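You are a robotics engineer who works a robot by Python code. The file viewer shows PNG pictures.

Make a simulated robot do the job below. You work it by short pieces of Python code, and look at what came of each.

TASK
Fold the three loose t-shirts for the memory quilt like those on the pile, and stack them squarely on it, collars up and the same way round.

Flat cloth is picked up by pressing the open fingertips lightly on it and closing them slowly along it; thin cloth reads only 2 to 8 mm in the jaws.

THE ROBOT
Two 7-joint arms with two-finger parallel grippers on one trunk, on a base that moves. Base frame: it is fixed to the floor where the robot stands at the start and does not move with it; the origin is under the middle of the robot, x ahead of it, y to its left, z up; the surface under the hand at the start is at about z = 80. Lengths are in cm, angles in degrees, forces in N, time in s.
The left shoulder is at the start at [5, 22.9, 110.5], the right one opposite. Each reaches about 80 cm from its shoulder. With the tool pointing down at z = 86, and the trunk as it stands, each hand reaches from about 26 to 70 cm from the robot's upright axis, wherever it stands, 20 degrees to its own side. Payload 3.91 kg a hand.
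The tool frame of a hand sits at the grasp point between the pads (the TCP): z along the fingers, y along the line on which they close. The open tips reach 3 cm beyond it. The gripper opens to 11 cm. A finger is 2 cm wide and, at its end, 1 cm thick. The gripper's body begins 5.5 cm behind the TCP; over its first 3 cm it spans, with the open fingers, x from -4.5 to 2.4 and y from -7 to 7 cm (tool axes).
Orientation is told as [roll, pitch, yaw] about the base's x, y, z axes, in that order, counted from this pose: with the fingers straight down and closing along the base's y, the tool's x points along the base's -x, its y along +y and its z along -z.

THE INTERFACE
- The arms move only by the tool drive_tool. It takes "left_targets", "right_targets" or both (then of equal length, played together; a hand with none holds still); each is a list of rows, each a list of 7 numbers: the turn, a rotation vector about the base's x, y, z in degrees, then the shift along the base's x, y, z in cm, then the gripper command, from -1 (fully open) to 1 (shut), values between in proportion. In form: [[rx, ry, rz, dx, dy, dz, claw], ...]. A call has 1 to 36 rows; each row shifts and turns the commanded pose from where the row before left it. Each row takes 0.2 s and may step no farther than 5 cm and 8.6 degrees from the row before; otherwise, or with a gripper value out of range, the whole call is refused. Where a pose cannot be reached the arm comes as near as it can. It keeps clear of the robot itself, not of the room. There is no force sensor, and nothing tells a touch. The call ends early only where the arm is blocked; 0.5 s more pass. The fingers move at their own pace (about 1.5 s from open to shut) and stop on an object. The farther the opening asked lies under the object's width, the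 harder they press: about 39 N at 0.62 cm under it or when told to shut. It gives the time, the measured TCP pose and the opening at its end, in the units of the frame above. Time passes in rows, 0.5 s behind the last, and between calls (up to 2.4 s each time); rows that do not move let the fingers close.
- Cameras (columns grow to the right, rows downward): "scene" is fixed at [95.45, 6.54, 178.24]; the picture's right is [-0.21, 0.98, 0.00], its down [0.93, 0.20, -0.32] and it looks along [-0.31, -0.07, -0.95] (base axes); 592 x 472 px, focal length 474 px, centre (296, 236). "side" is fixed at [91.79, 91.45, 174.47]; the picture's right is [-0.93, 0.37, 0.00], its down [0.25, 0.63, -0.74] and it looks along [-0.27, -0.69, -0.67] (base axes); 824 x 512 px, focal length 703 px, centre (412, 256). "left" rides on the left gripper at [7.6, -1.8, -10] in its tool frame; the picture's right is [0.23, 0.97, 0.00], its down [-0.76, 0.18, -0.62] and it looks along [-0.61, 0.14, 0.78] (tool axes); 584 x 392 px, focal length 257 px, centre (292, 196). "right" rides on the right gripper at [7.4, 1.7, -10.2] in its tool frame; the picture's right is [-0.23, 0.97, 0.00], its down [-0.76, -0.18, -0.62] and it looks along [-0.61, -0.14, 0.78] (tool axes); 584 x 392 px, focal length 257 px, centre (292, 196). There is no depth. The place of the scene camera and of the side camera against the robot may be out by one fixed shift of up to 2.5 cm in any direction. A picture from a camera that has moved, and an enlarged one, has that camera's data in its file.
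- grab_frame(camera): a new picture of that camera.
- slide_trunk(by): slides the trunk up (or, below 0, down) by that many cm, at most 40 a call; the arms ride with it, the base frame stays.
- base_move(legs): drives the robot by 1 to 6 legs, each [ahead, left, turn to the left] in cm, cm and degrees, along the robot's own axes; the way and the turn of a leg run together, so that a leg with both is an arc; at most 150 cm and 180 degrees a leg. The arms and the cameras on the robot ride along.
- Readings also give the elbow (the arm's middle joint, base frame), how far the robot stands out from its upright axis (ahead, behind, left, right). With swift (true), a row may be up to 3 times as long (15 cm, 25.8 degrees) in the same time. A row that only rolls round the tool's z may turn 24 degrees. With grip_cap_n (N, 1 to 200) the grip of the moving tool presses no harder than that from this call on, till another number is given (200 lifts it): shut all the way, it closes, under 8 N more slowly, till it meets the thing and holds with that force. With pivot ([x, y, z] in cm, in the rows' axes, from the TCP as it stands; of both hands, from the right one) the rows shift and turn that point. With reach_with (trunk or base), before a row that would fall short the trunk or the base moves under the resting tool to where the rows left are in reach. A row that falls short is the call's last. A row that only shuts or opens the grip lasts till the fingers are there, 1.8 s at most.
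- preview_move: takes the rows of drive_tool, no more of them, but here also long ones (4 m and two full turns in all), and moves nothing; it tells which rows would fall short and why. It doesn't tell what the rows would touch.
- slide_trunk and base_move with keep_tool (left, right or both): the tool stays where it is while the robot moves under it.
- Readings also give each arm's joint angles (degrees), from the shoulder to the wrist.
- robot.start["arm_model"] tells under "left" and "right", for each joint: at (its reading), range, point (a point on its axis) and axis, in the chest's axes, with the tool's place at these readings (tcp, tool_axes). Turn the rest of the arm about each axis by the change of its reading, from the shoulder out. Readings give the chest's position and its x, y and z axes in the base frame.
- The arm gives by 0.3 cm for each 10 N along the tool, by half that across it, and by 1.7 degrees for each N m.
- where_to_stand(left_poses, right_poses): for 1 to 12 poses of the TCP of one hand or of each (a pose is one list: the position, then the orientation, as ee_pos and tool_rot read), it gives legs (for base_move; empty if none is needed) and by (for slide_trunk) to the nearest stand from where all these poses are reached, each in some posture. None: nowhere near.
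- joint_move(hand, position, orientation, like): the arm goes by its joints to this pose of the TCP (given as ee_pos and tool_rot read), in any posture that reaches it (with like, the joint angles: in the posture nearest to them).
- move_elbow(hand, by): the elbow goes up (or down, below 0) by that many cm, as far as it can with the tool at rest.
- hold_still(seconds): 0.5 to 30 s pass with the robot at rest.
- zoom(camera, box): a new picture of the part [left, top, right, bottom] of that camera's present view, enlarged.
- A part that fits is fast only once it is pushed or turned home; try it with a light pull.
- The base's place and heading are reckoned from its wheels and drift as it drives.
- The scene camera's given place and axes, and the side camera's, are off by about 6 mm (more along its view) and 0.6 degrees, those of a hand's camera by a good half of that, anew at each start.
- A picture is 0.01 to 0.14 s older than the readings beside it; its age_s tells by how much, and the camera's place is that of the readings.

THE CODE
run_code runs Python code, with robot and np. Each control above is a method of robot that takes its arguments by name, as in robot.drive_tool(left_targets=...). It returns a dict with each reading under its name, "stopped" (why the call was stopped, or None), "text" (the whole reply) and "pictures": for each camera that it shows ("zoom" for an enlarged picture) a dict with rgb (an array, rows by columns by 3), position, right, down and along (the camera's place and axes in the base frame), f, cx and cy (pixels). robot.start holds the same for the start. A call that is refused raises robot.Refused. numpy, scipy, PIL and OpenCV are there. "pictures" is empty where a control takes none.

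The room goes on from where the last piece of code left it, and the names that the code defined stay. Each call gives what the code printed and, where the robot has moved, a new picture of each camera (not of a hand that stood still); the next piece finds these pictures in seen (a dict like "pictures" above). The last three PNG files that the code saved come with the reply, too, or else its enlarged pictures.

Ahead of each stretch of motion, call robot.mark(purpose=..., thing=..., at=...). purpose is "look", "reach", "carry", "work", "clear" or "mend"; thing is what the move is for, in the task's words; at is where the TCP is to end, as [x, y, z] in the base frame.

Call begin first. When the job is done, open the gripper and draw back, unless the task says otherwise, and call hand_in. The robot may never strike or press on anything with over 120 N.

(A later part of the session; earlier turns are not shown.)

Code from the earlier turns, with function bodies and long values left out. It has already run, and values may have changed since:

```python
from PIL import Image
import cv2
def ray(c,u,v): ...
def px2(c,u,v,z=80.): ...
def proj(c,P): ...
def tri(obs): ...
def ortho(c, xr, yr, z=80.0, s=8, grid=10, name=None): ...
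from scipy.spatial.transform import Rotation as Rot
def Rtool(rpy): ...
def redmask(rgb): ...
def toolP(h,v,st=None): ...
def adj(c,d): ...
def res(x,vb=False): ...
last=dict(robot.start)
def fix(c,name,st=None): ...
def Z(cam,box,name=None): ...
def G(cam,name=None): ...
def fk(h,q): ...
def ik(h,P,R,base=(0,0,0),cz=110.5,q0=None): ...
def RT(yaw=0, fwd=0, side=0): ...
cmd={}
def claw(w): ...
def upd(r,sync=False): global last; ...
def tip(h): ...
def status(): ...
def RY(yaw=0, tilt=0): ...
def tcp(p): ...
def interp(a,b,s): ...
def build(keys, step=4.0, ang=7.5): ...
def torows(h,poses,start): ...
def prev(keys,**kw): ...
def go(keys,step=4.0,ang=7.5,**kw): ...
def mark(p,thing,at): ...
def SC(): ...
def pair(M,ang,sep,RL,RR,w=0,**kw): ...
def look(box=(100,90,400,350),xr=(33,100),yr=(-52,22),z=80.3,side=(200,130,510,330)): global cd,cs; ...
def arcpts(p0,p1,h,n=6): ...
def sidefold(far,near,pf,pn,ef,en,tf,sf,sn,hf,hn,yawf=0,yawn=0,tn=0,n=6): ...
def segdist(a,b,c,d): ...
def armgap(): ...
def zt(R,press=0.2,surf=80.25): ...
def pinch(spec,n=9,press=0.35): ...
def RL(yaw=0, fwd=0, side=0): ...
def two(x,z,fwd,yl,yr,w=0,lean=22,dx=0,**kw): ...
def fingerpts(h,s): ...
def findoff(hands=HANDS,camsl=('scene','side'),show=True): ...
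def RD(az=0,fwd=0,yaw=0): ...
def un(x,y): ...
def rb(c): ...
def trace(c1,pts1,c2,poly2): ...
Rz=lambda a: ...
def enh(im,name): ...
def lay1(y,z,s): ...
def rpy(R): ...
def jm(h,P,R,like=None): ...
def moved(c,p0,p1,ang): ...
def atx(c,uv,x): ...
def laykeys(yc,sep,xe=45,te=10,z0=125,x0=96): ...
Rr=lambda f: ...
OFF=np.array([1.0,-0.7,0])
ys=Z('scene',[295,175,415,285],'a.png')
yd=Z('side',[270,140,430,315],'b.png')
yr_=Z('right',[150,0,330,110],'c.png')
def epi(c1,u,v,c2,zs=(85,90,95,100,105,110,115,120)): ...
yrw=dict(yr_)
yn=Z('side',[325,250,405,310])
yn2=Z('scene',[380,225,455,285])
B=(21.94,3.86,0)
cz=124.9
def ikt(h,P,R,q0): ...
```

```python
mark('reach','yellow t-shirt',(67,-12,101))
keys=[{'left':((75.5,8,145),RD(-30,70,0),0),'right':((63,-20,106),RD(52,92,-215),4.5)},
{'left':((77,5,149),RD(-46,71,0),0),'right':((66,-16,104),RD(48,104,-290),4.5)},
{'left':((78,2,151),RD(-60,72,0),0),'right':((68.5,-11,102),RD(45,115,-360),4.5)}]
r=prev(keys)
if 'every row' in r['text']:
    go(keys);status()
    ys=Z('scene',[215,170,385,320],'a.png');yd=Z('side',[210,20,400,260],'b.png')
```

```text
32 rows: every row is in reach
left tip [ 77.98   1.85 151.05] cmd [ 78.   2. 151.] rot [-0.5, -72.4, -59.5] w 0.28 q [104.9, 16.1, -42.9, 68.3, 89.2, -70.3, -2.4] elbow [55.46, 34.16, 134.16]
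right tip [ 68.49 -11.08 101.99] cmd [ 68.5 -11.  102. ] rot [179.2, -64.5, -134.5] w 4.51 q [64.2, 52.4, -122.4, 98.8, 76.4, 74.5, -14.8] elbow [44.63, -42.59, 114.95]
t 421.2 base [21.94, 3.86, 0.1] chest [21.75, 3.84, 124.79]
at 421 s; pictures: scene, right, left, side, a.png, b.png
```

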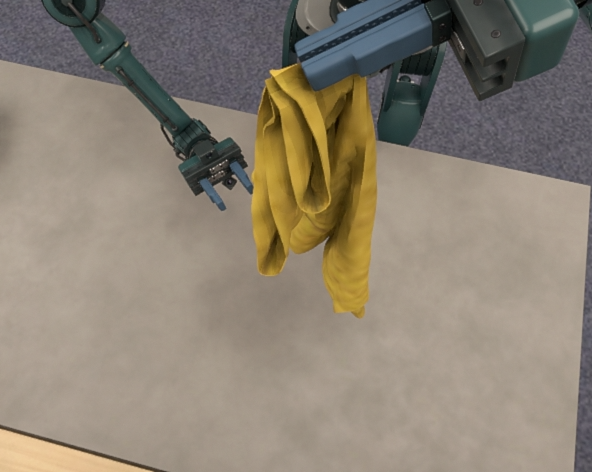

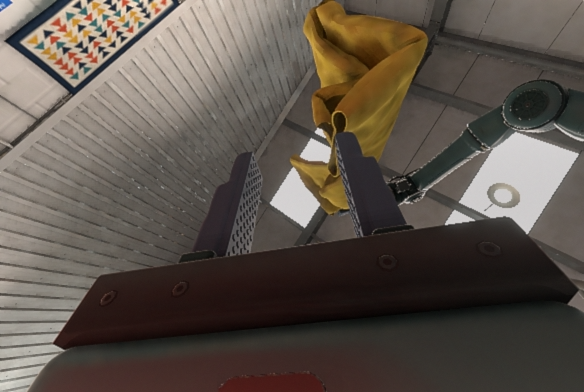

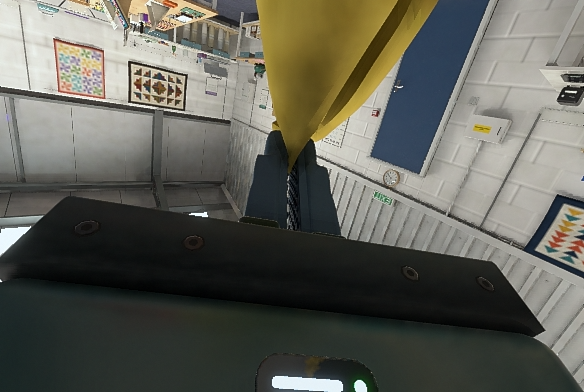

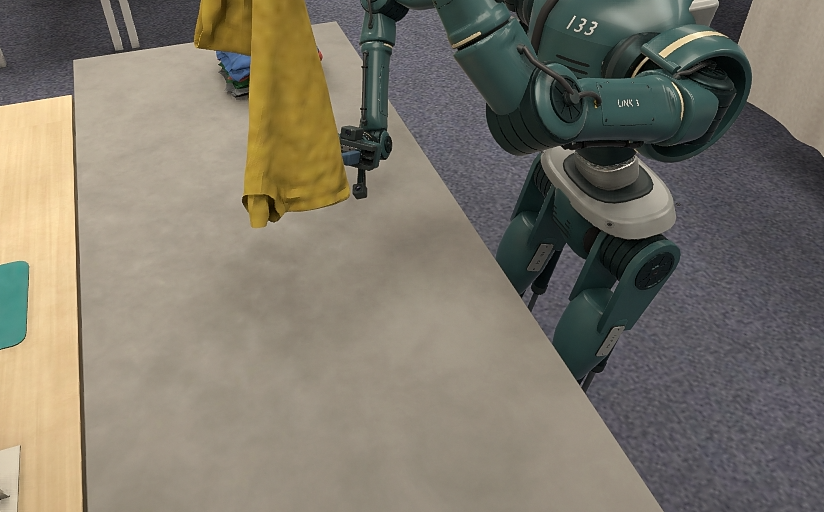

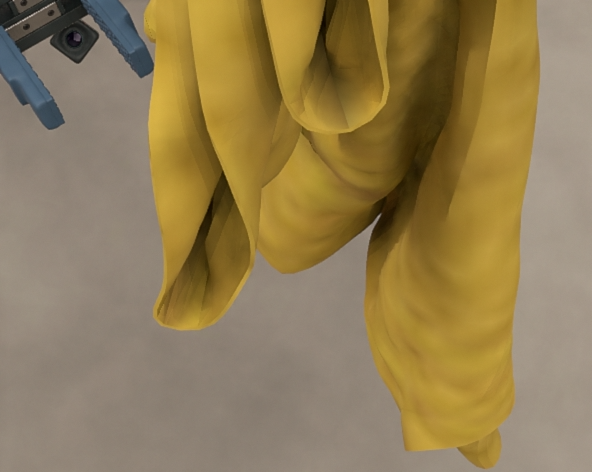

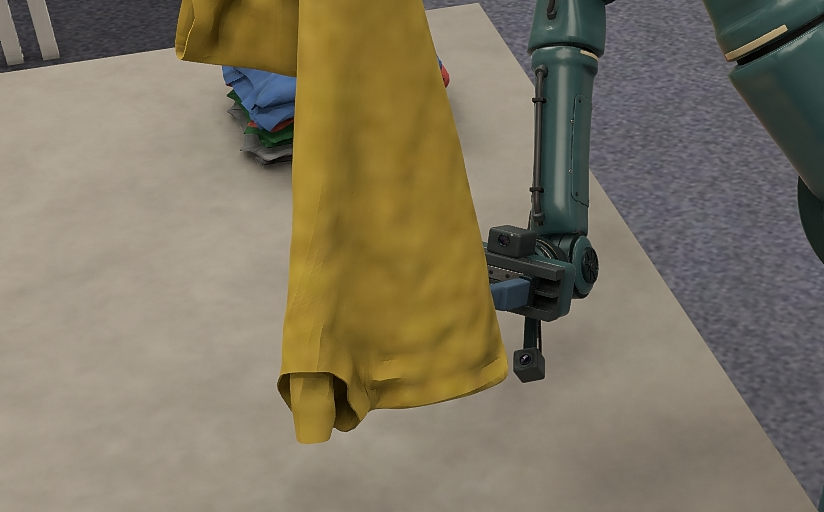

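```python
yr_=Z('right',[230,0,500,200]);enh(yr_['rgb'],'a.png');Image.fromarray(yr_['rgb']).resize((1168,784),Image.LANCZOS).save('b.png');print(yr_['position'],yr_['along'])
```

```text
[ 61.56419223 -15.78403276  89.95201613] [0.41818291 0.20995858 0.88371175]
at 423 s; pictures: a.png, b.png
```

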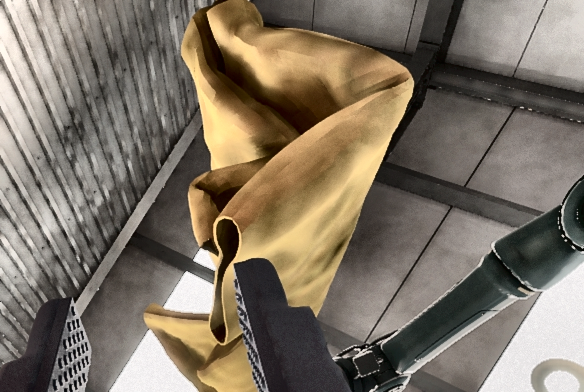

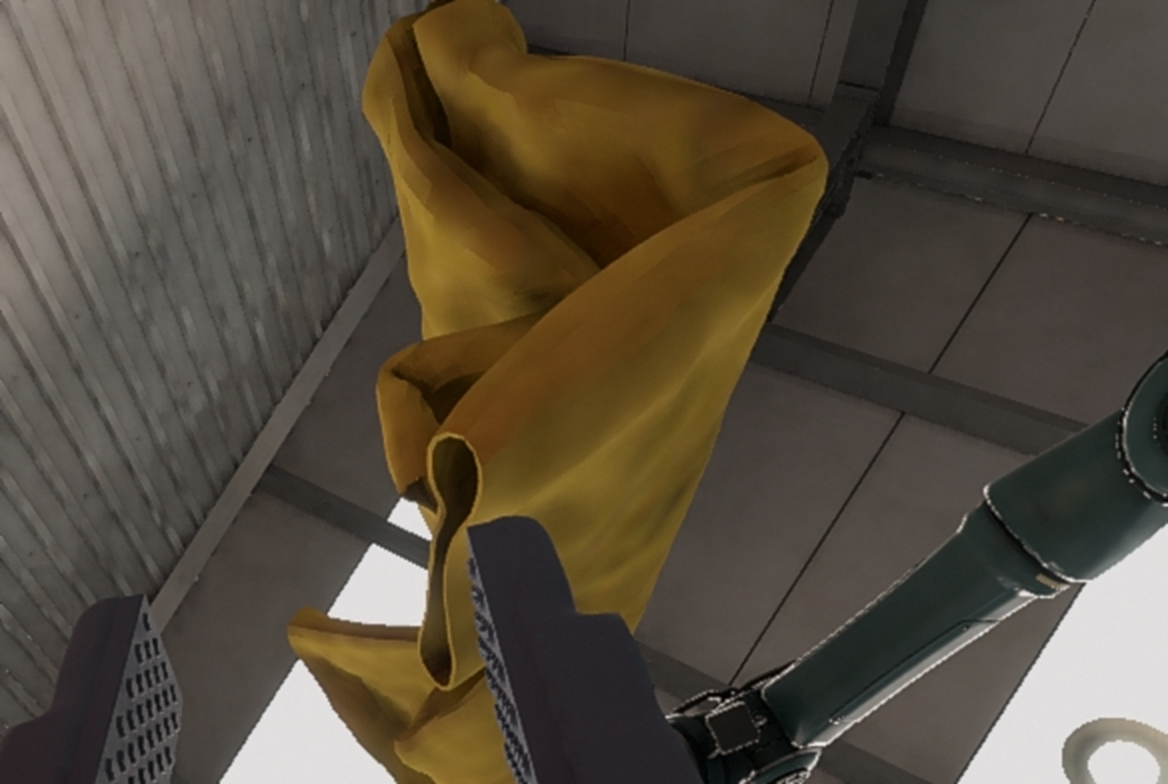

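```python
ys=Z('scene',[215,170,385,320],'a.png');yd=Z('side',[210,20,400,260],'b.png');yr_=Z('right',[230,0,500,200],'c.png')
ysr,ydr=rb(ys),rb(yd)
def T(*a):
    P,e=tri(list(a));print(P.round(1),e);return P
T((yr_,411,76),(ydr,505,378))
T((yr_,195,183),(ysr,285,272))
for n,(u,v) in {'Btip':(405,450),'Bmid':(368,310),'Bmid2':(368,255),'Bin':(385,205),'B1':(285,272),'neck':(485,465)}.items():
    print(n,[(e[0],e[1],e[2]) for e in epi(ysr,u,v,yr_,zs=(106,108,110,112,114,116,118))])
```

```text
[ 69.8   8.8 107.9] [[3.7, -2.7], [-1.9, -1.6]]
[ 78.9   1.7 112.7] [[-3.1, -0.2], [3.2, -3.1]]
Btip [(106, [84.4, 8.4], [172, -19]), (108, [84.8, 8.4], [172, 18]), (110, [85.1, 8.3], [173, 50]), (112, [85.4, 8.2], [173, 79]), (114, [85.8, 8.1], [173, 105]), (116, [86.1, 8.0], [174, 129]), (118, [86.4, 7.9], [174, 150])]
Bmid [(106, [78.3, 5.5], [229, 36]), (108, [78.8, 5.5], [224, 72]), (110, [79.3, 5.5], [220, 102]), (112, [79.8, 5.5], [216, 129]), (114, [80.3, 5.5], [212, 153]), (116, [80.8, 5.5], [209, 174]), (118, [81.3, 5.5], [206, 193])]
Bmid2 [(106, [75.6, 4.9], [268, 55]), (108, [76.2, 5.0], [258, 90]), (110, [76.8, 5.0], [250, 120]), (112, [77.4, 5.0], [243, 146]), (114, [78.0, 5.0], [237, 169]), (116, [78.5, 5.0], [232, 190]), (118, [79.1, 5.1], [227, 208])]
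Bin [(106, [73.0, 5.3], [320, 64]), (108, [73.6, 5.3], [305, 100]), (110, [74.3, 5.3], [292, 130]), (112, [74.9, 5.3], [281, 156]), (114, [75.6, 5.3], [271, 179]), (116, [76.3, 5.3], [262, 199]), (118, [76.9, 5.3], [255, 216])]
B1 [(106, [77.3, 1.2], [194, 94]), (108, [77.8, 1.3], [192, 125]), (110, [78.4, 1.5], [191, 152]), (112, [78.9, 1.6], [189, 175]), (114, [79.4, 1.7], [188, 195]), (116, [80.0, 1.8], [187, 213]), (118, [80.5, 2.0], [186, 229])]
neck [(106, [84.3, 12.2], [213, -56]), (108, [84.7, 12.0], [209, -17]), (110, [85.0, 11.8], [207, 18]), (112, [85.3, 11.6], [204, 49]), (114, [85.7, 11.4], [202, 77]), (116, [86.0, 11.2], [200, 102]), (118, [86.3, 11.0], [198, 125])]
at 423 s; pictures: a.png, b.png, c.png
```

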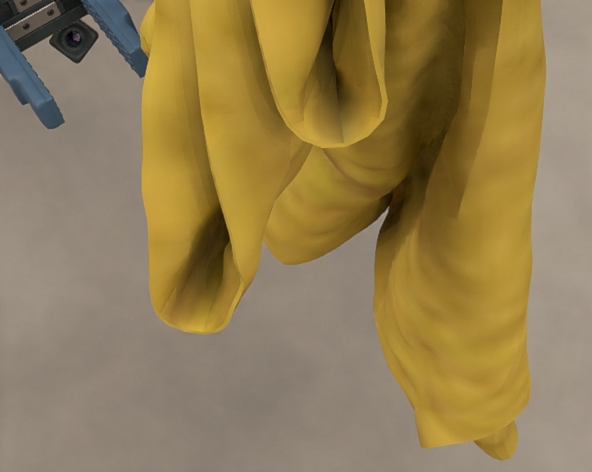

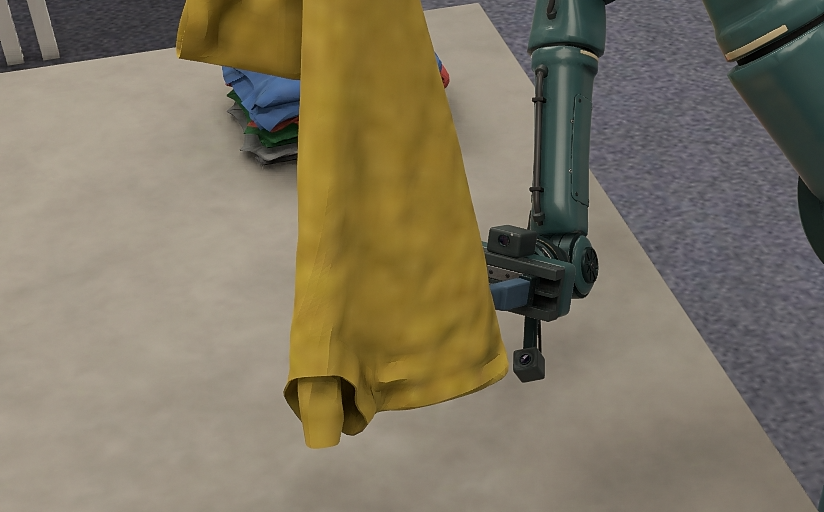

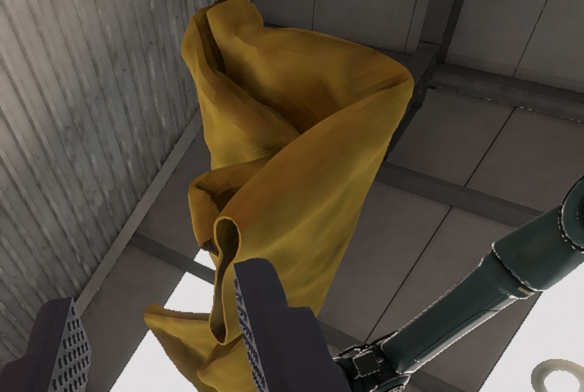

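```python
mark('reach','yellow t-shirt',(77,5,109))
keys=[{'right':((73.5,-6,102.5),RD(35,125,0),4.2)},{'right':((75.3,2,104),RD(24,135,0),4.2)},{'right':((75.8,4.6,105.5),RD(20,140,0),4.2)}]
r=prev(keys+[{'right':((78.2,5.3,111.7),RD(20,152,0),4.2)}])
print(ikt('right',(78.2,5.3,111.7),RD(20,152,0),last['right_joint angles']))
if 'every row' in r['text']:
    go(keys);status()
    ys=Z('scene',[255,170,395,330],'a.png');yr_=Z('right',[170,0,470,200],'c.png')
```

```text
8 rows: every row is in reach
(array([  57.,    3., -101.,   51.,   86.,   96.,  -32.]), np.float64(0.0), array([ 53., -19., 108.]))
left tip [ 78.01   1.87 151.04] cmd [ 78.   2. 151.] rot [-0.5, -72.4, -59.3] w 0.28 q [105.0, 16.1, -42.9, 68.2, 89.2, -70.3, -2.4] elbow [55.46, 34.16, 134.16]
right tip [ 75.65   4.66 105.48] cmd [ 75.8   4.6 105.5] rot [-179.8, -39.4, -160.3] w 4.22 q [51.3, 9.8, -102.5, 62.7, 87.4, 91.7, -38.0] elbow [50.58, -22.34, 105.0]
t 424.7 base [21.94, 3.87, 0.1] chest [21.76, 3.85, 124.79]
at 425 s; pictures: scene, right, side, a.png, c.png
```

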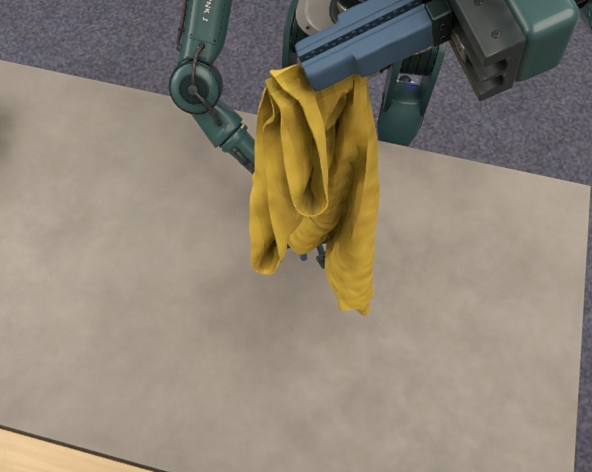

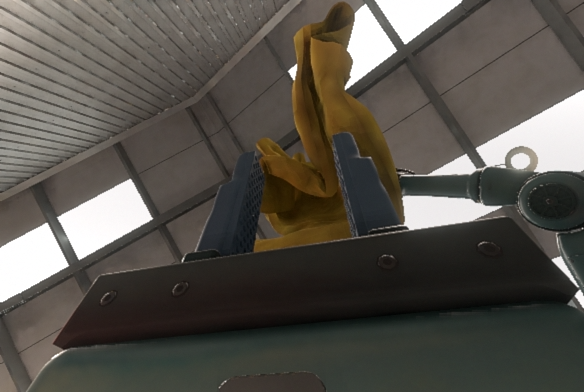

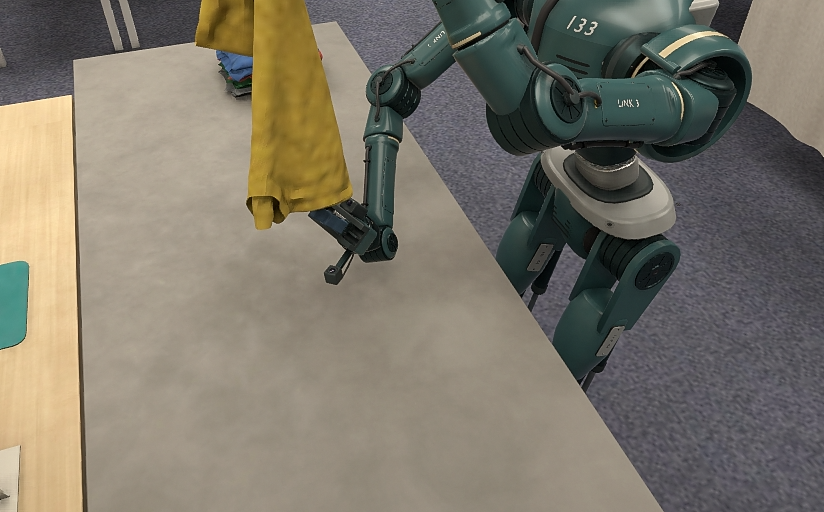

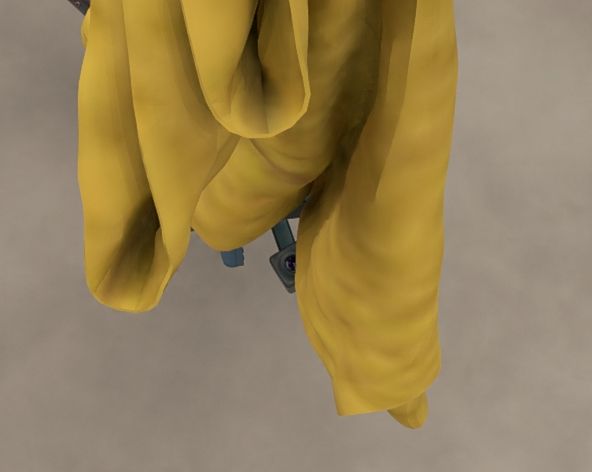

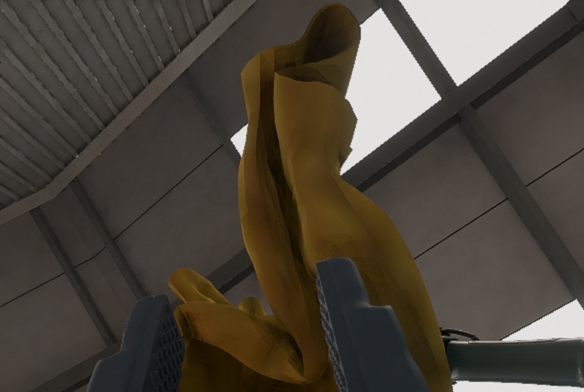

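```python
yr_=Z('right',[230,0,430,230]);im=np.clip((yr_['rgb']/255.)**0.55*330-30,0,255).astype(np.uint8)
im=cv2.resize(im,None,fx=2,fy=2,interpolation=cv2.INTER_CUBIC)
for x in range(70,89,2):
    for y in range(-2,15,2):
        u,v=proj(yr_,np.array([x,y,109.]))*2
        cv2.circle(im,(int(u),int(v)),2,(0,255,255) if (x%4==2 and y%4==2) else (255,0,0),-1)
        if x%4==2 and y%4==2: cv2.putText(im,f'{x},{y}',(int(u)+3,int(v)-3),0,0.45,(0,255,255),1)
Image.fromarray(im).save('a.png')
```

```text
at 425 s; pictures: a.png
```

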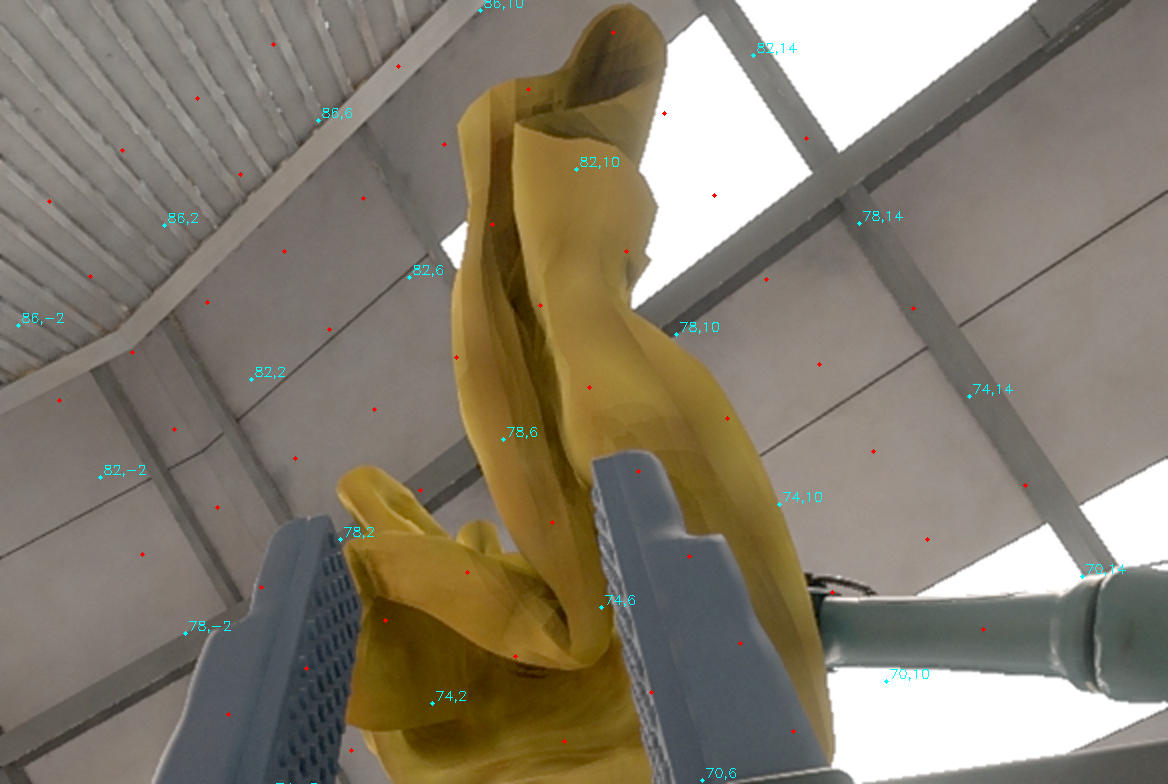

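```python
keys=[{'right':((76.3,5.4,107.6),RD(13,146,0),3.2),'n':3},{'right':((77.9,5.7,111.8),RD(10,151,0),3.2),'n':4}]
r=prev(keys)
if 'every row' in r['text']:
    go(keys);status()
    yr_=Z('right',[200,20,420,230]);im=np.clip((yr_['rgb']/255.)**0.55*330-30,0,255).astype(np.uint8);Image.fromarray(cv2.resize(im,None,fx=1.6,fy=1.6)).save('a.png')
```

```text
7 rows: every row is in reach
left tip [ 78.02   1.87 151.03] cmd [ 78.   2. 151.] rot [-0.4, -72.4, -59.3] w 0.28 q [104.6, 16.3, -42.9, 68.7, 89.2, -70.2, -2.3] elbow [55.45, 34.68, 134.12]
right tip [ 77.73   5.75 111.76] cmd [ 77.9   5.7 111.8] rot [179.8, -28.6, -169.7] w 3.23 q [54.7, 1.5, -97.5, 51.9, 86.3, 96.6, -42.3] elbow [52.18, -17.84, 106.84]
t 427.2 base [21.94, 3.87, 0.1] chest [22.02, 3.85, 124.96]
at 427 s; pictures: scene, right, side, a.png
```

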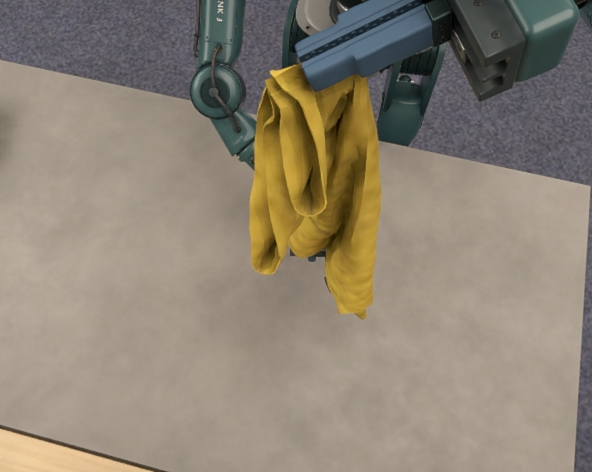

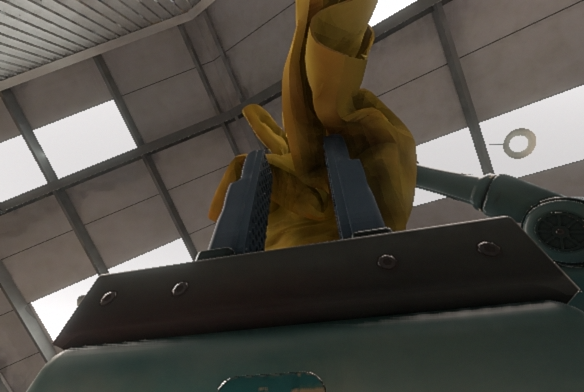

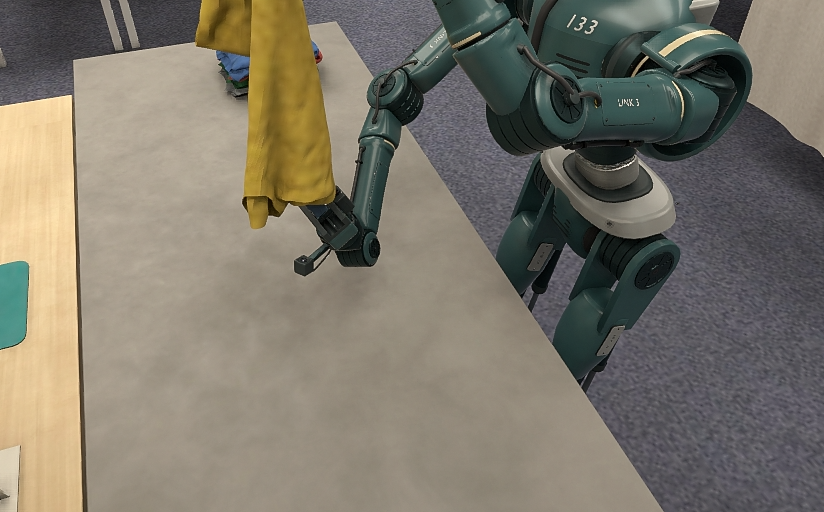

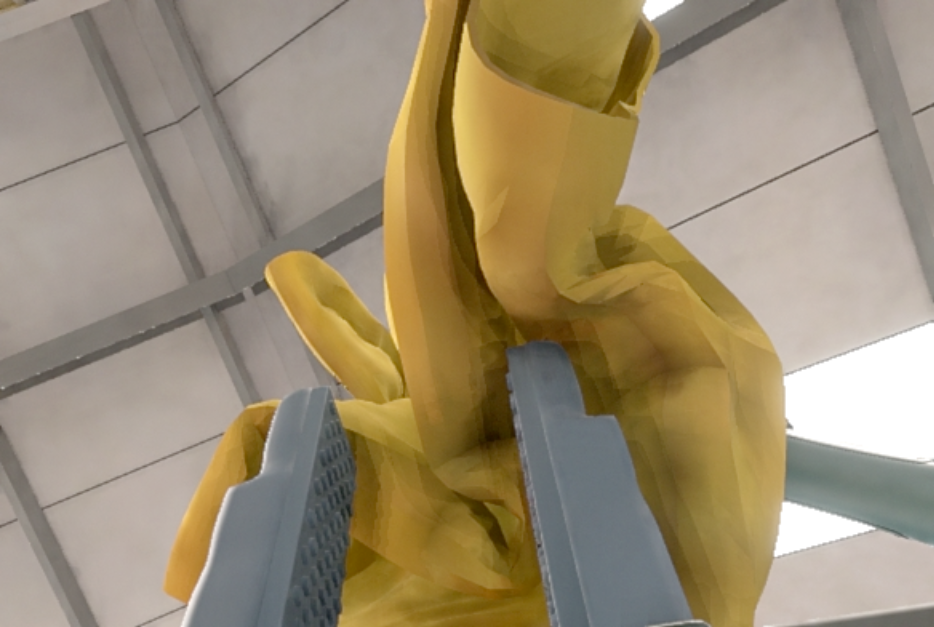

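```python
go([{'right':((78.1,5.75,112.3),None,0),'n':6},{'right':(None,None,0),'n':1}]);status()
yr_=Z('right',[200,20,420,230]);im=np.clip((yr_['rgb']/255.)**0.55*330-30,0,255).astype(np.uint8);Image.fromarray(cv2.resize(im,None,fx=1.6,fy=1.6)).save('a.png')
```

```text
left tip [ 78.02   1.87 151.02] cmd [ 78.   2. 151.] rot [-0.5, -72.4, -59.3] w 0.28 q [104.6, 16.3, -42.9, 68.7, 89.2, -70.2, -2.3] elbow [55.45, 34.68, 134.12]
right tip [ 78.02   5.72 112.23] cmd [ 78.1    5.75 112.3 ] rot [179.9, -28.8, -170.1] w 0.19 q [55.0, 1.5, -96.8, 52.1, 86.3, 95.9, -42.8] elbow [52.21, -17.8, 106.92]
t 436.0 base [21.94, 3.86, 0.1] chest [22.02, 3.85, 124.96]
at 436 s; pictures: scene, right, side, a.png
```

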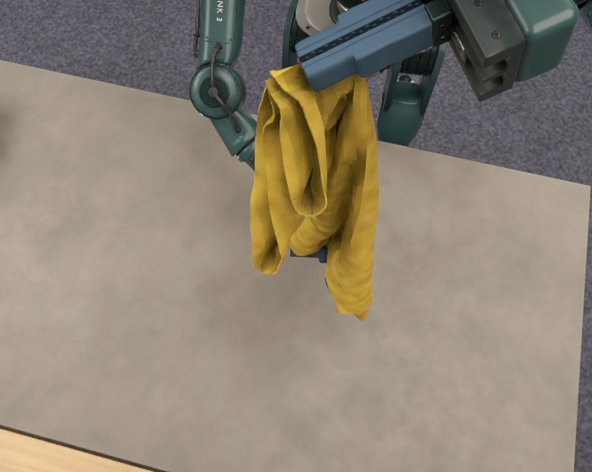

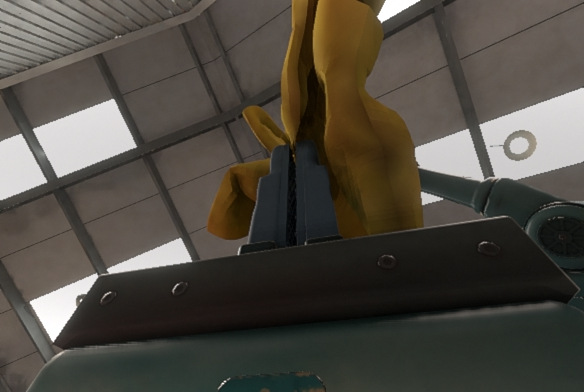

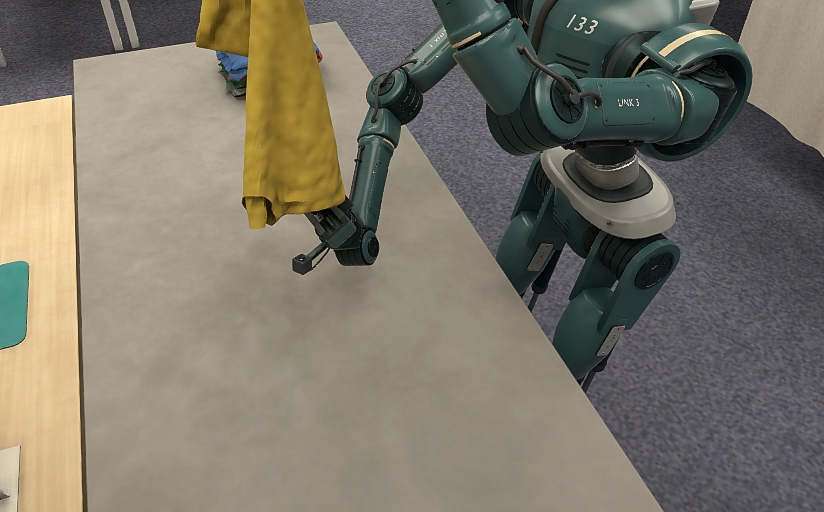

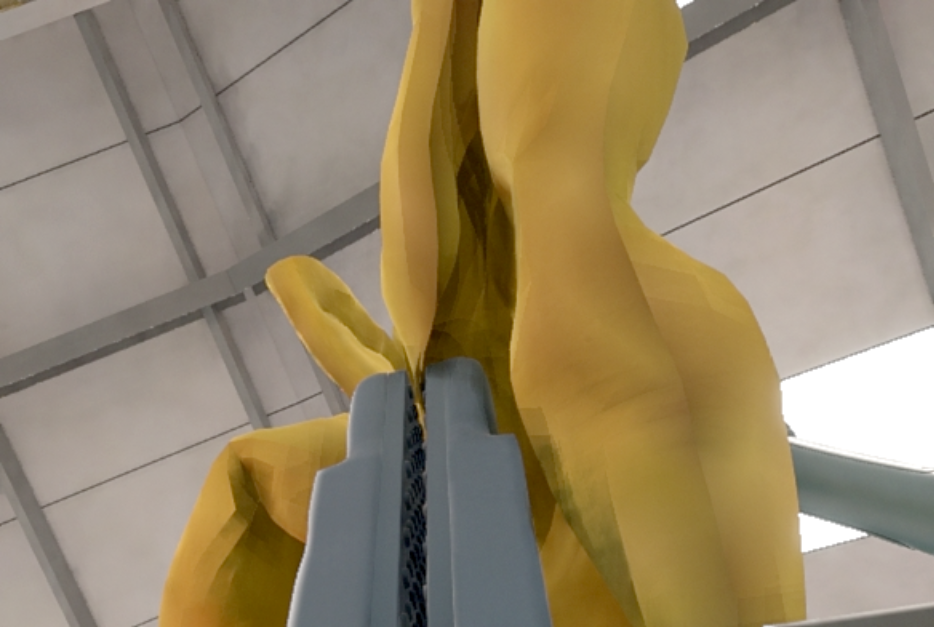

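```python
Rg=cmd['right'][1].copy();nv=np.array([np.cos(np.radians(10)),np.sin(np.radians(10)),0])
def RS(roll,yaw): return Rot.from_euler('z',yaw,degrees=True).as_matrix()@Rot.from_rotvec(nv*np.radians(roll)).as_matrix()@Rg
print(np.degrees(Rot.from_matrix(RS(-180,80)@RL(-90,0,29).T).magnitude()))
mark('work','yellow t-shirt',(70,-8,138))
keys=[{'right':((76,1,117),RS(-35,0),0),'left':((77,16,148),RD(-50,72,0),0)},
{'right':((74,-3,123),RS(-70,5),0),'left':((75,27,138),RD(-45,68,0),0)},
{'right':((72,-6,128),RS(-105,15),0),'left':((72,27,120),RD(-50,62,0),0)}]
keys2=[{'right':((71,-7,131),RS(-130,32),0),'left':((71,27,116),RD(-52,62,0),4.5),'n':5},{'right':((70,-8,136),RL(-90,25,35),0),'left':((66,31,116),RD(-60,75,-10),4.5)}]
r=prev(keys+keys2)
if 'every row' in r['text']:
    go(keys);status()
```

```text
2.0847129705716736e-14
32 rows: every row is in reach
left tip [ 71.95  26.9  119.92] cmd [ 72.  27. 120.] rot [0.0, -62.5, -50.1] w 0.31 q [47.4, 73.0, -30.1, 114.6, 104.5, -51.2, -18.4] elbow [35.3, 56.01, 119.52]
right tip [ 71.89  -5.95 127.97] cmd [ 72.  -6. 128.] rot [-76.7, 7.0, 177.3] w 0.19 q [127.1, 50.9, -127.9, 93.1, 11.7, 51.9, -7.2] elbow [44.47, -41.97, 136.48]
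t 439.7 base [21.94, 3.86, 0.1] chest [22.01, 3.88, 124.85]
at 440 s; pictures: scene, right, left, side
```

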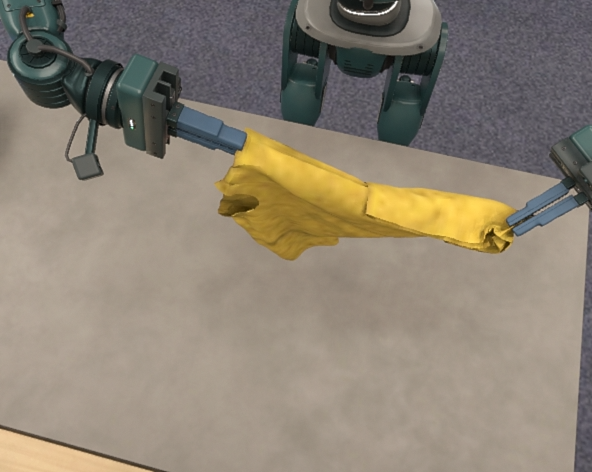

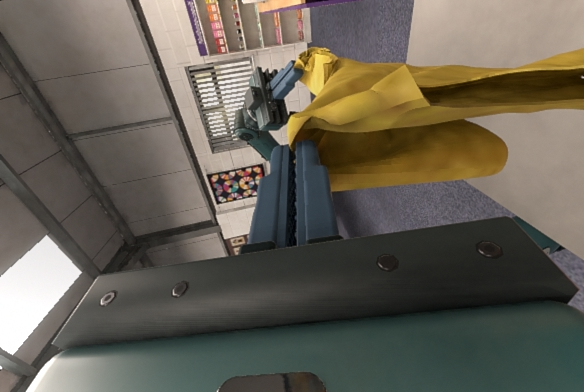

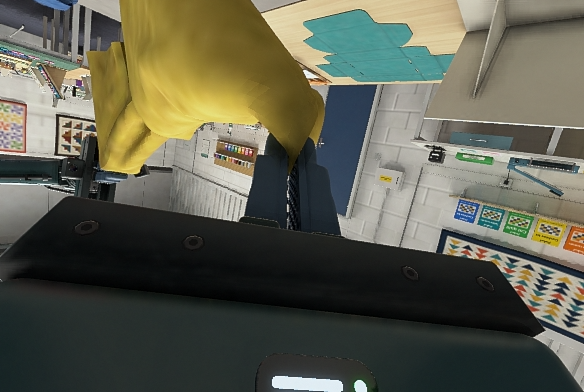

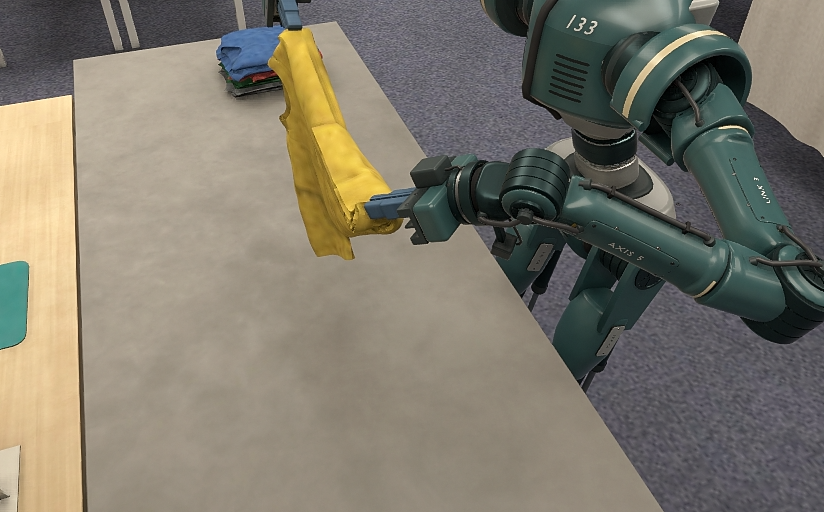

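```python
keys2=[{'right':((71,-7,131),RS(-130,32),0),'left':((71,25,114),RD(-55,62,0),4.5),'n':5},{'right':((70,-8,137),RL(-90,22,35),0),'left':((68,26,108),RD(-75,85,0),4.5)}]
r=prev(keys2)
if 'every row' in r['text']:
    go(keys2);status()
    ys=Z('scene',[150,90,400,300],'a.png');yd=Z('side',[230,0,450,260],'b.png')
```

```text
17 rows: every row is in reach
left tip [ 67.98  25.91 108.07] cmd [ 68.  26. 108.] rot [-1.6, -85.5, -73.4] w 4.55 q [14.2, 58.0, -16.4, 96.6, 142.2, -61.3, -83.4] elbow [32.74, 52.79, 109.26]
right tip [ 69.99  -7.9  137.01] cmd [ 70.  -8. 137.] rot [26.2, 31.6, -75.1] w 0.19 q [145.2, 43.0, -114.5, 89.1, -38.8, 68.1, -54.8] elbow [41.48, -38.83, 144.4]
t 445.8 base [21.94, 3.87, 0.1] chest [22.0, 3.93, 124.9]
at 446 s; pictures: scene, right, left, side, a.png, b.png
```

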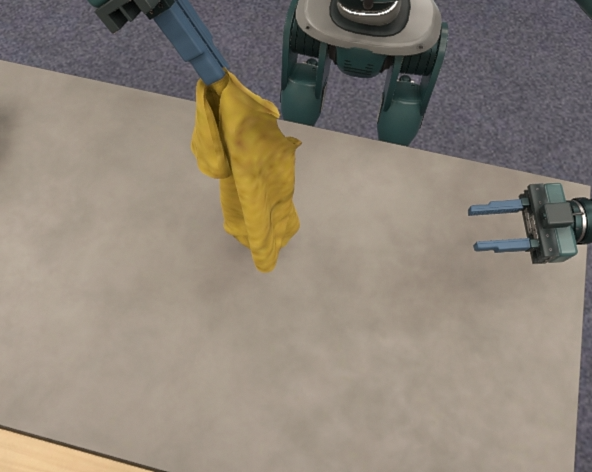

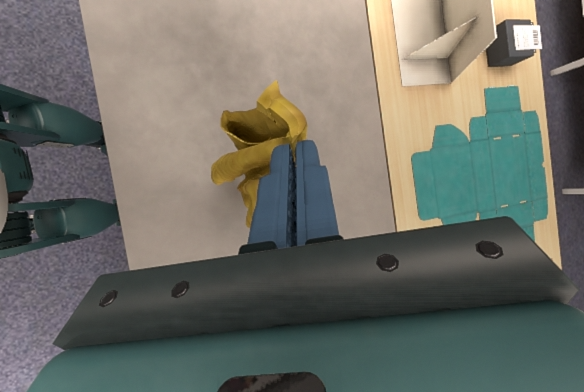

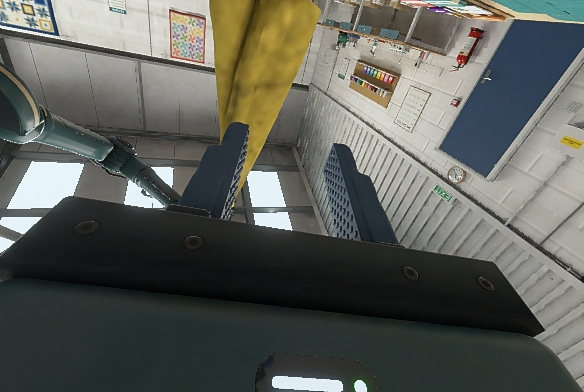

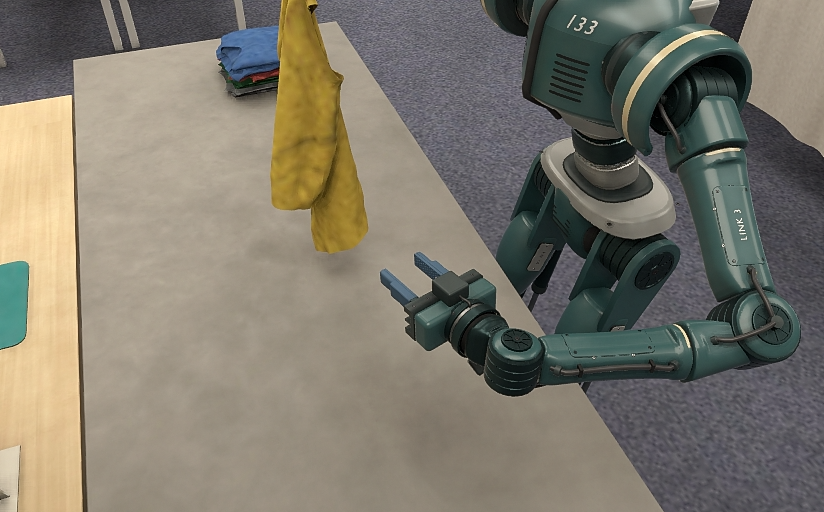

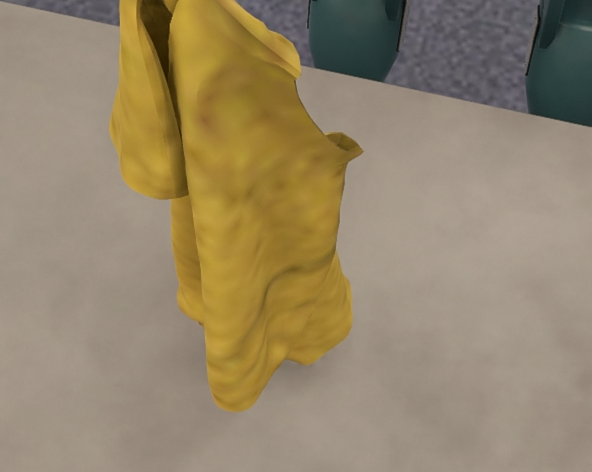

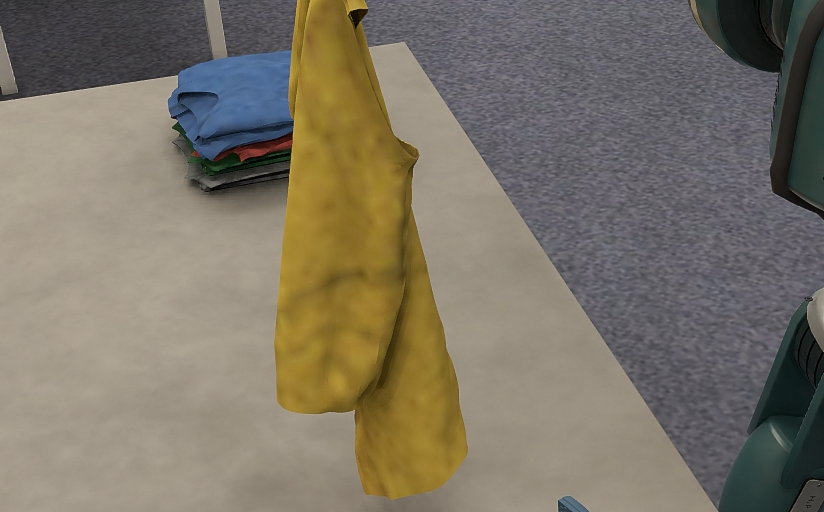

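```python
ys=Z('scene',[205,70,345,290],'a.png');yd=Z('side',[240,0,400,230],'b.png');yl_=Z('left',[150,0,400,170],'c.png')
```

```text
at 449 s; pictures: a.png, b.png, c.png
```

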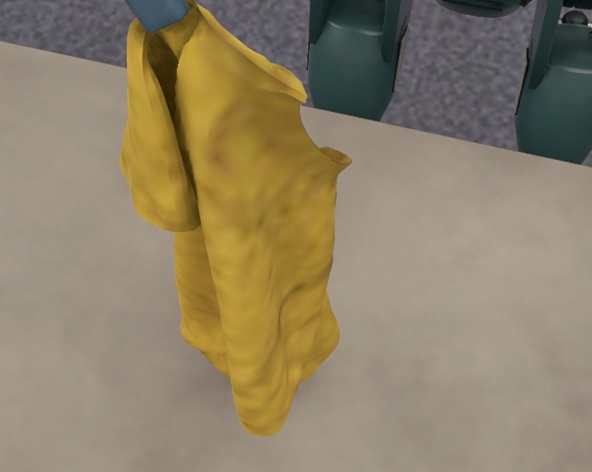

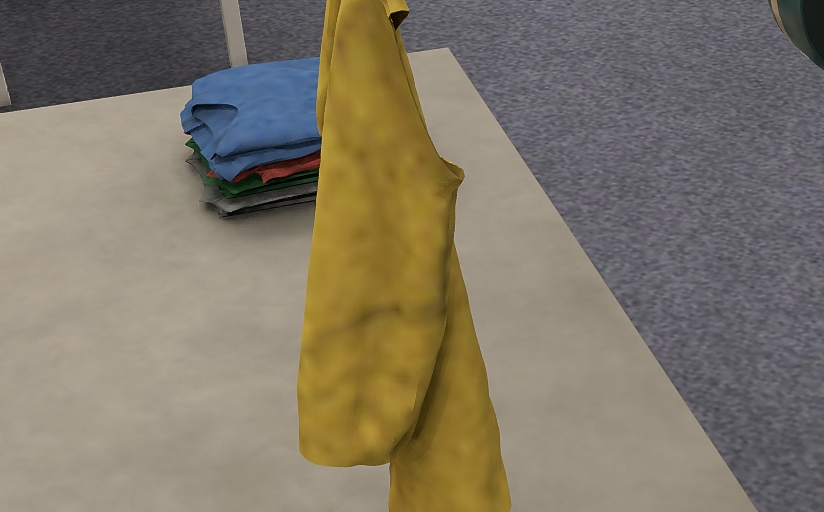

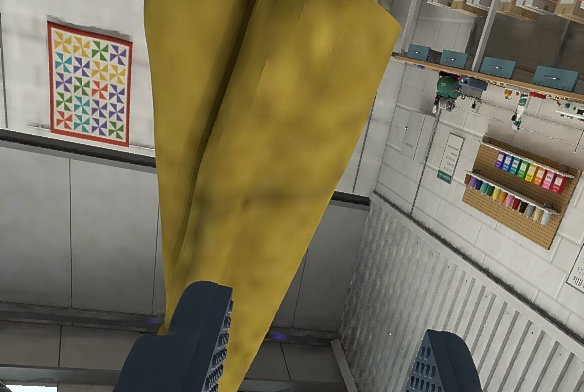

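```python
ysr,ydr=rb(ys),rb(yd)
T((ysr,351,160),(ydr,464,176));T((ysr,305,100),(ydr,408,12))
def curve(c1,p1,c2,p2):
    p2=np.array(p2,float);t=np.linspace(0,len(p2)-1,300);q=np.c_[np.interp(t,range(len(p2)),p2[:,0]),np.interp(t,range(len(p2)),p2[:,1])]
    for u,v in p1:
        best=None
        for z in np.arange(85,140,.2):
            P=px2(c1,u,v,z);d=np.linalg.norm(q-proj(c2,P),axis=1).min()
            if best is None or d<best[0]:best=(d,P)
        print((u,v),best[1].round(1),round(best[0],1))
curve(ydr,[(456,200),(452,250),(446,300),(436,360),(415,425),(390,462)],ysr,[(338,175),(334,230),(328,280),(315,335),(299,385),(285,425)])
T((ysr,262,436),(ydr,302,455))
```

```text
[ 66.9  -0.4 121.9] [[0.9, -5.0], [-3.5, 2.6]]
[ 69.5  -2.1 132.5] [[2.1, -12.9], [-7.6, 6.3]]
(456, 200) [ 67.1  -1.1 120. ] 3.8
(452, 250) [ 67.6  -1.3 116.2] 0.2
(446, 300) [ 68.3  -1.5 112.2] 1.5
(436, 360) [ 69.3  -1.7 107.2] 1.6
(415, 425) [ 71.2  -2.3 101.4] 1.4
(390, 462) [73.3 -2.7 98.2] 0.9
[79.6 -4.6 99.3] [[0.1, -0.2], [-0.0, 0.0]]
at 449 s; pictures: none, as the robot has not moved
```

```python
mark('reach','yellow t-shirt',(67.3,-1.2,113))
keys=[{'left':((61,11,110.5),RD(-45,95,0),4.2)},{'left':((63,0.2,112.2),RD(-22,100,0),4.0)}]
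r=prev(keys+[{'left':((70.2,-2.0,113.4),RD(-20,100,0),4.0)}])
if 'every row' in r['text']:
    go(keys);status()
    ys=Z('scene',[205,70,385,290],'a.png');yl_=Z('left',[130,0,470,230],'c.png');yd=Z('side',[240,0,420,230],'b.png')
```

```text
11 rows: every row is in reach
left tip [ 62.98   0.19 112.23] cmd [ 63.    0.2 112.2] rot [-179.7, -79.4, 157.5] w 4.01 q [17.7, 19.2, -67.3, 129.6, 121.6, 55.7, -114.5] elbow [36.76, 35.13, 96.08]
right tip [ 69.94  -8.01 136.92] cmd [ 70.  -8. 137.] rot [26.0, 31.8, -75.4] w 0.19 q [145.2, 42.9, -114.5, 88.8, -38.7, 68.4, -54.7] elbow [41.41, -38.35, 144.2]
t 451.4 base [21.94, 3.86, 0.1] chest [21.92, 3.9, 124.84]
at 452 s; pictures: scene, left, side, a.png, c.png, b.png
```

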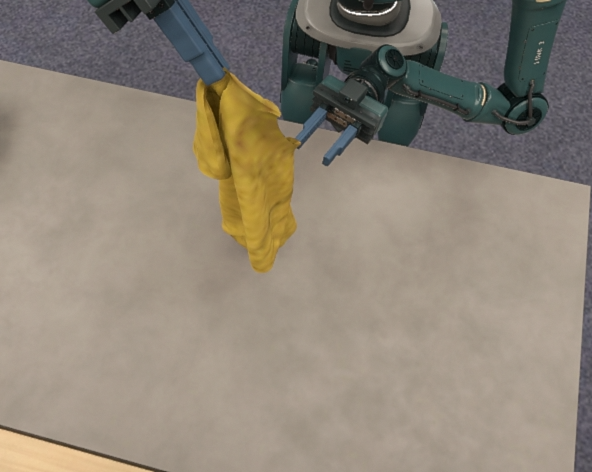

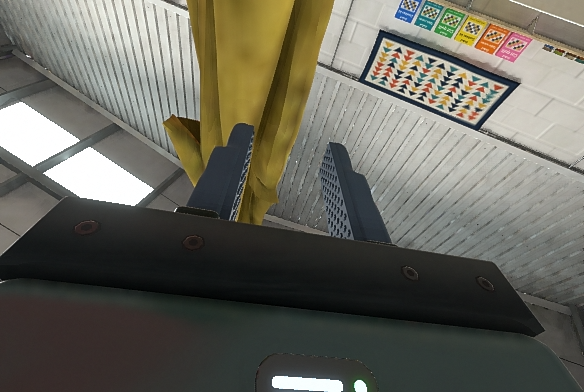

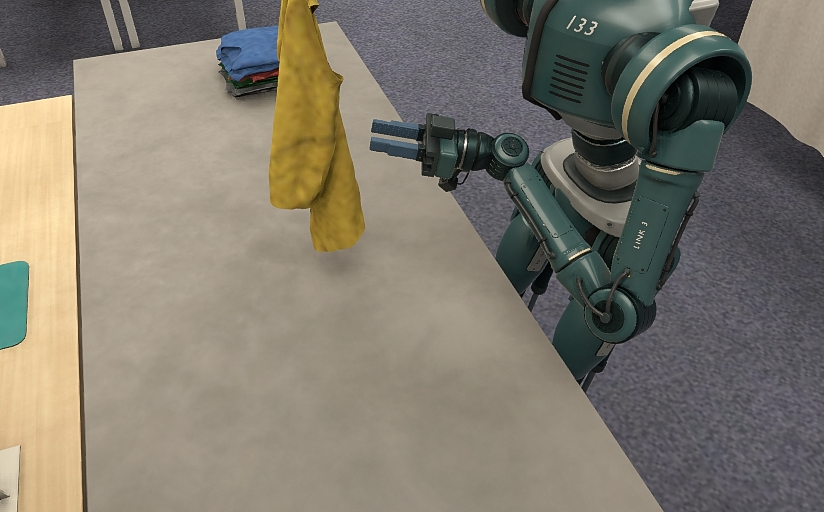

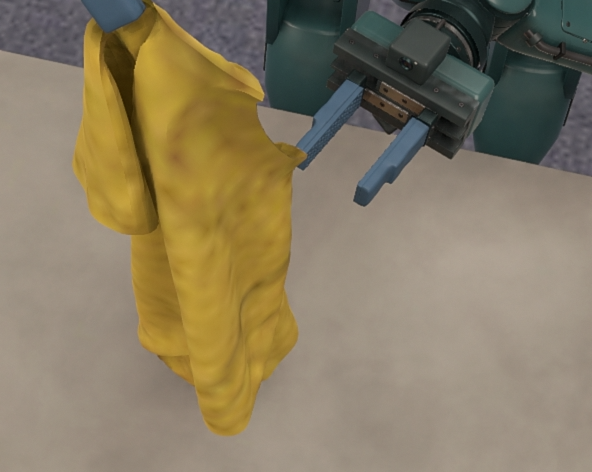

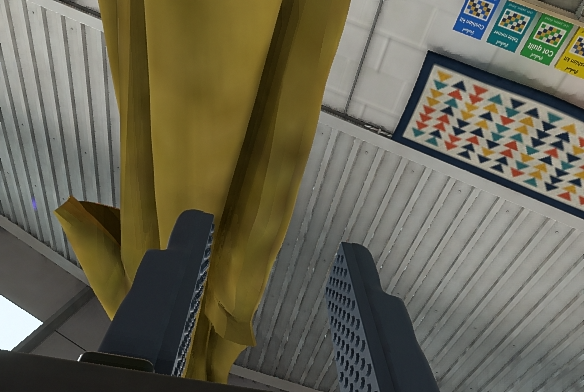

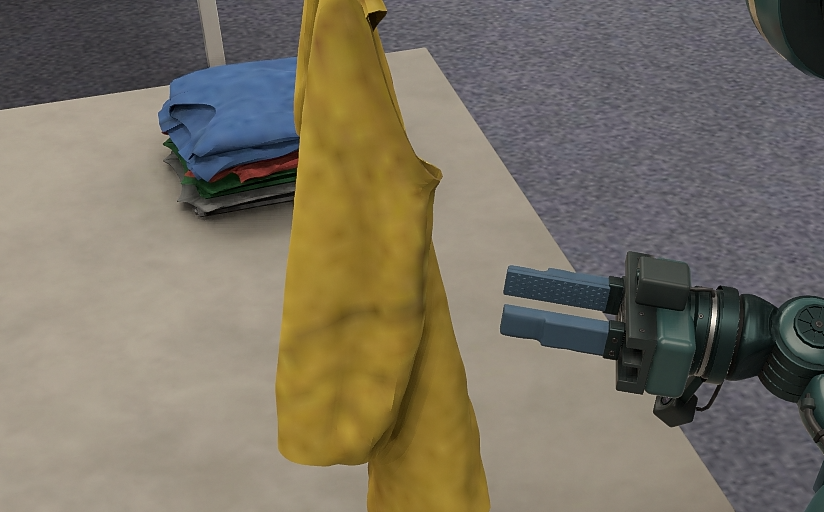

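```python
im=np.clip((yl_['rgb']/255.)**0.6*340-30,0,255).astype(np.uint8);im=cv2.resize(im,None,fx=2,fy=2,interpolation=cv2.INTER_CUBIC)
for z in range(106,124,2):
    for y in range(-8,3,1):
        u,v=proj(yl_,np.array([68.3,y,z]))*2
        cv2.circle(im,(int(u),int(v)),2,(0,255,255) if (z%4==0 and y%2==0) else (255,0,0),-1)
        if z%4==0 and y%4==0: cv2.putText(im,f'{y},{z}',(int(u)+3,int(v)-3),0,0.5,(0,0,255),1)
Image.fromarray(im).save('a.png')
T((yl_,255,346),(rb(yd),441,178),(rb(ys),307,155))
```

```text
[ 66.9  -0.4 121.8] [[-3.9, 3.7], [-2.5, 2.6], [1.1, 0.9]]
at 452 s; pictures: a.png
```

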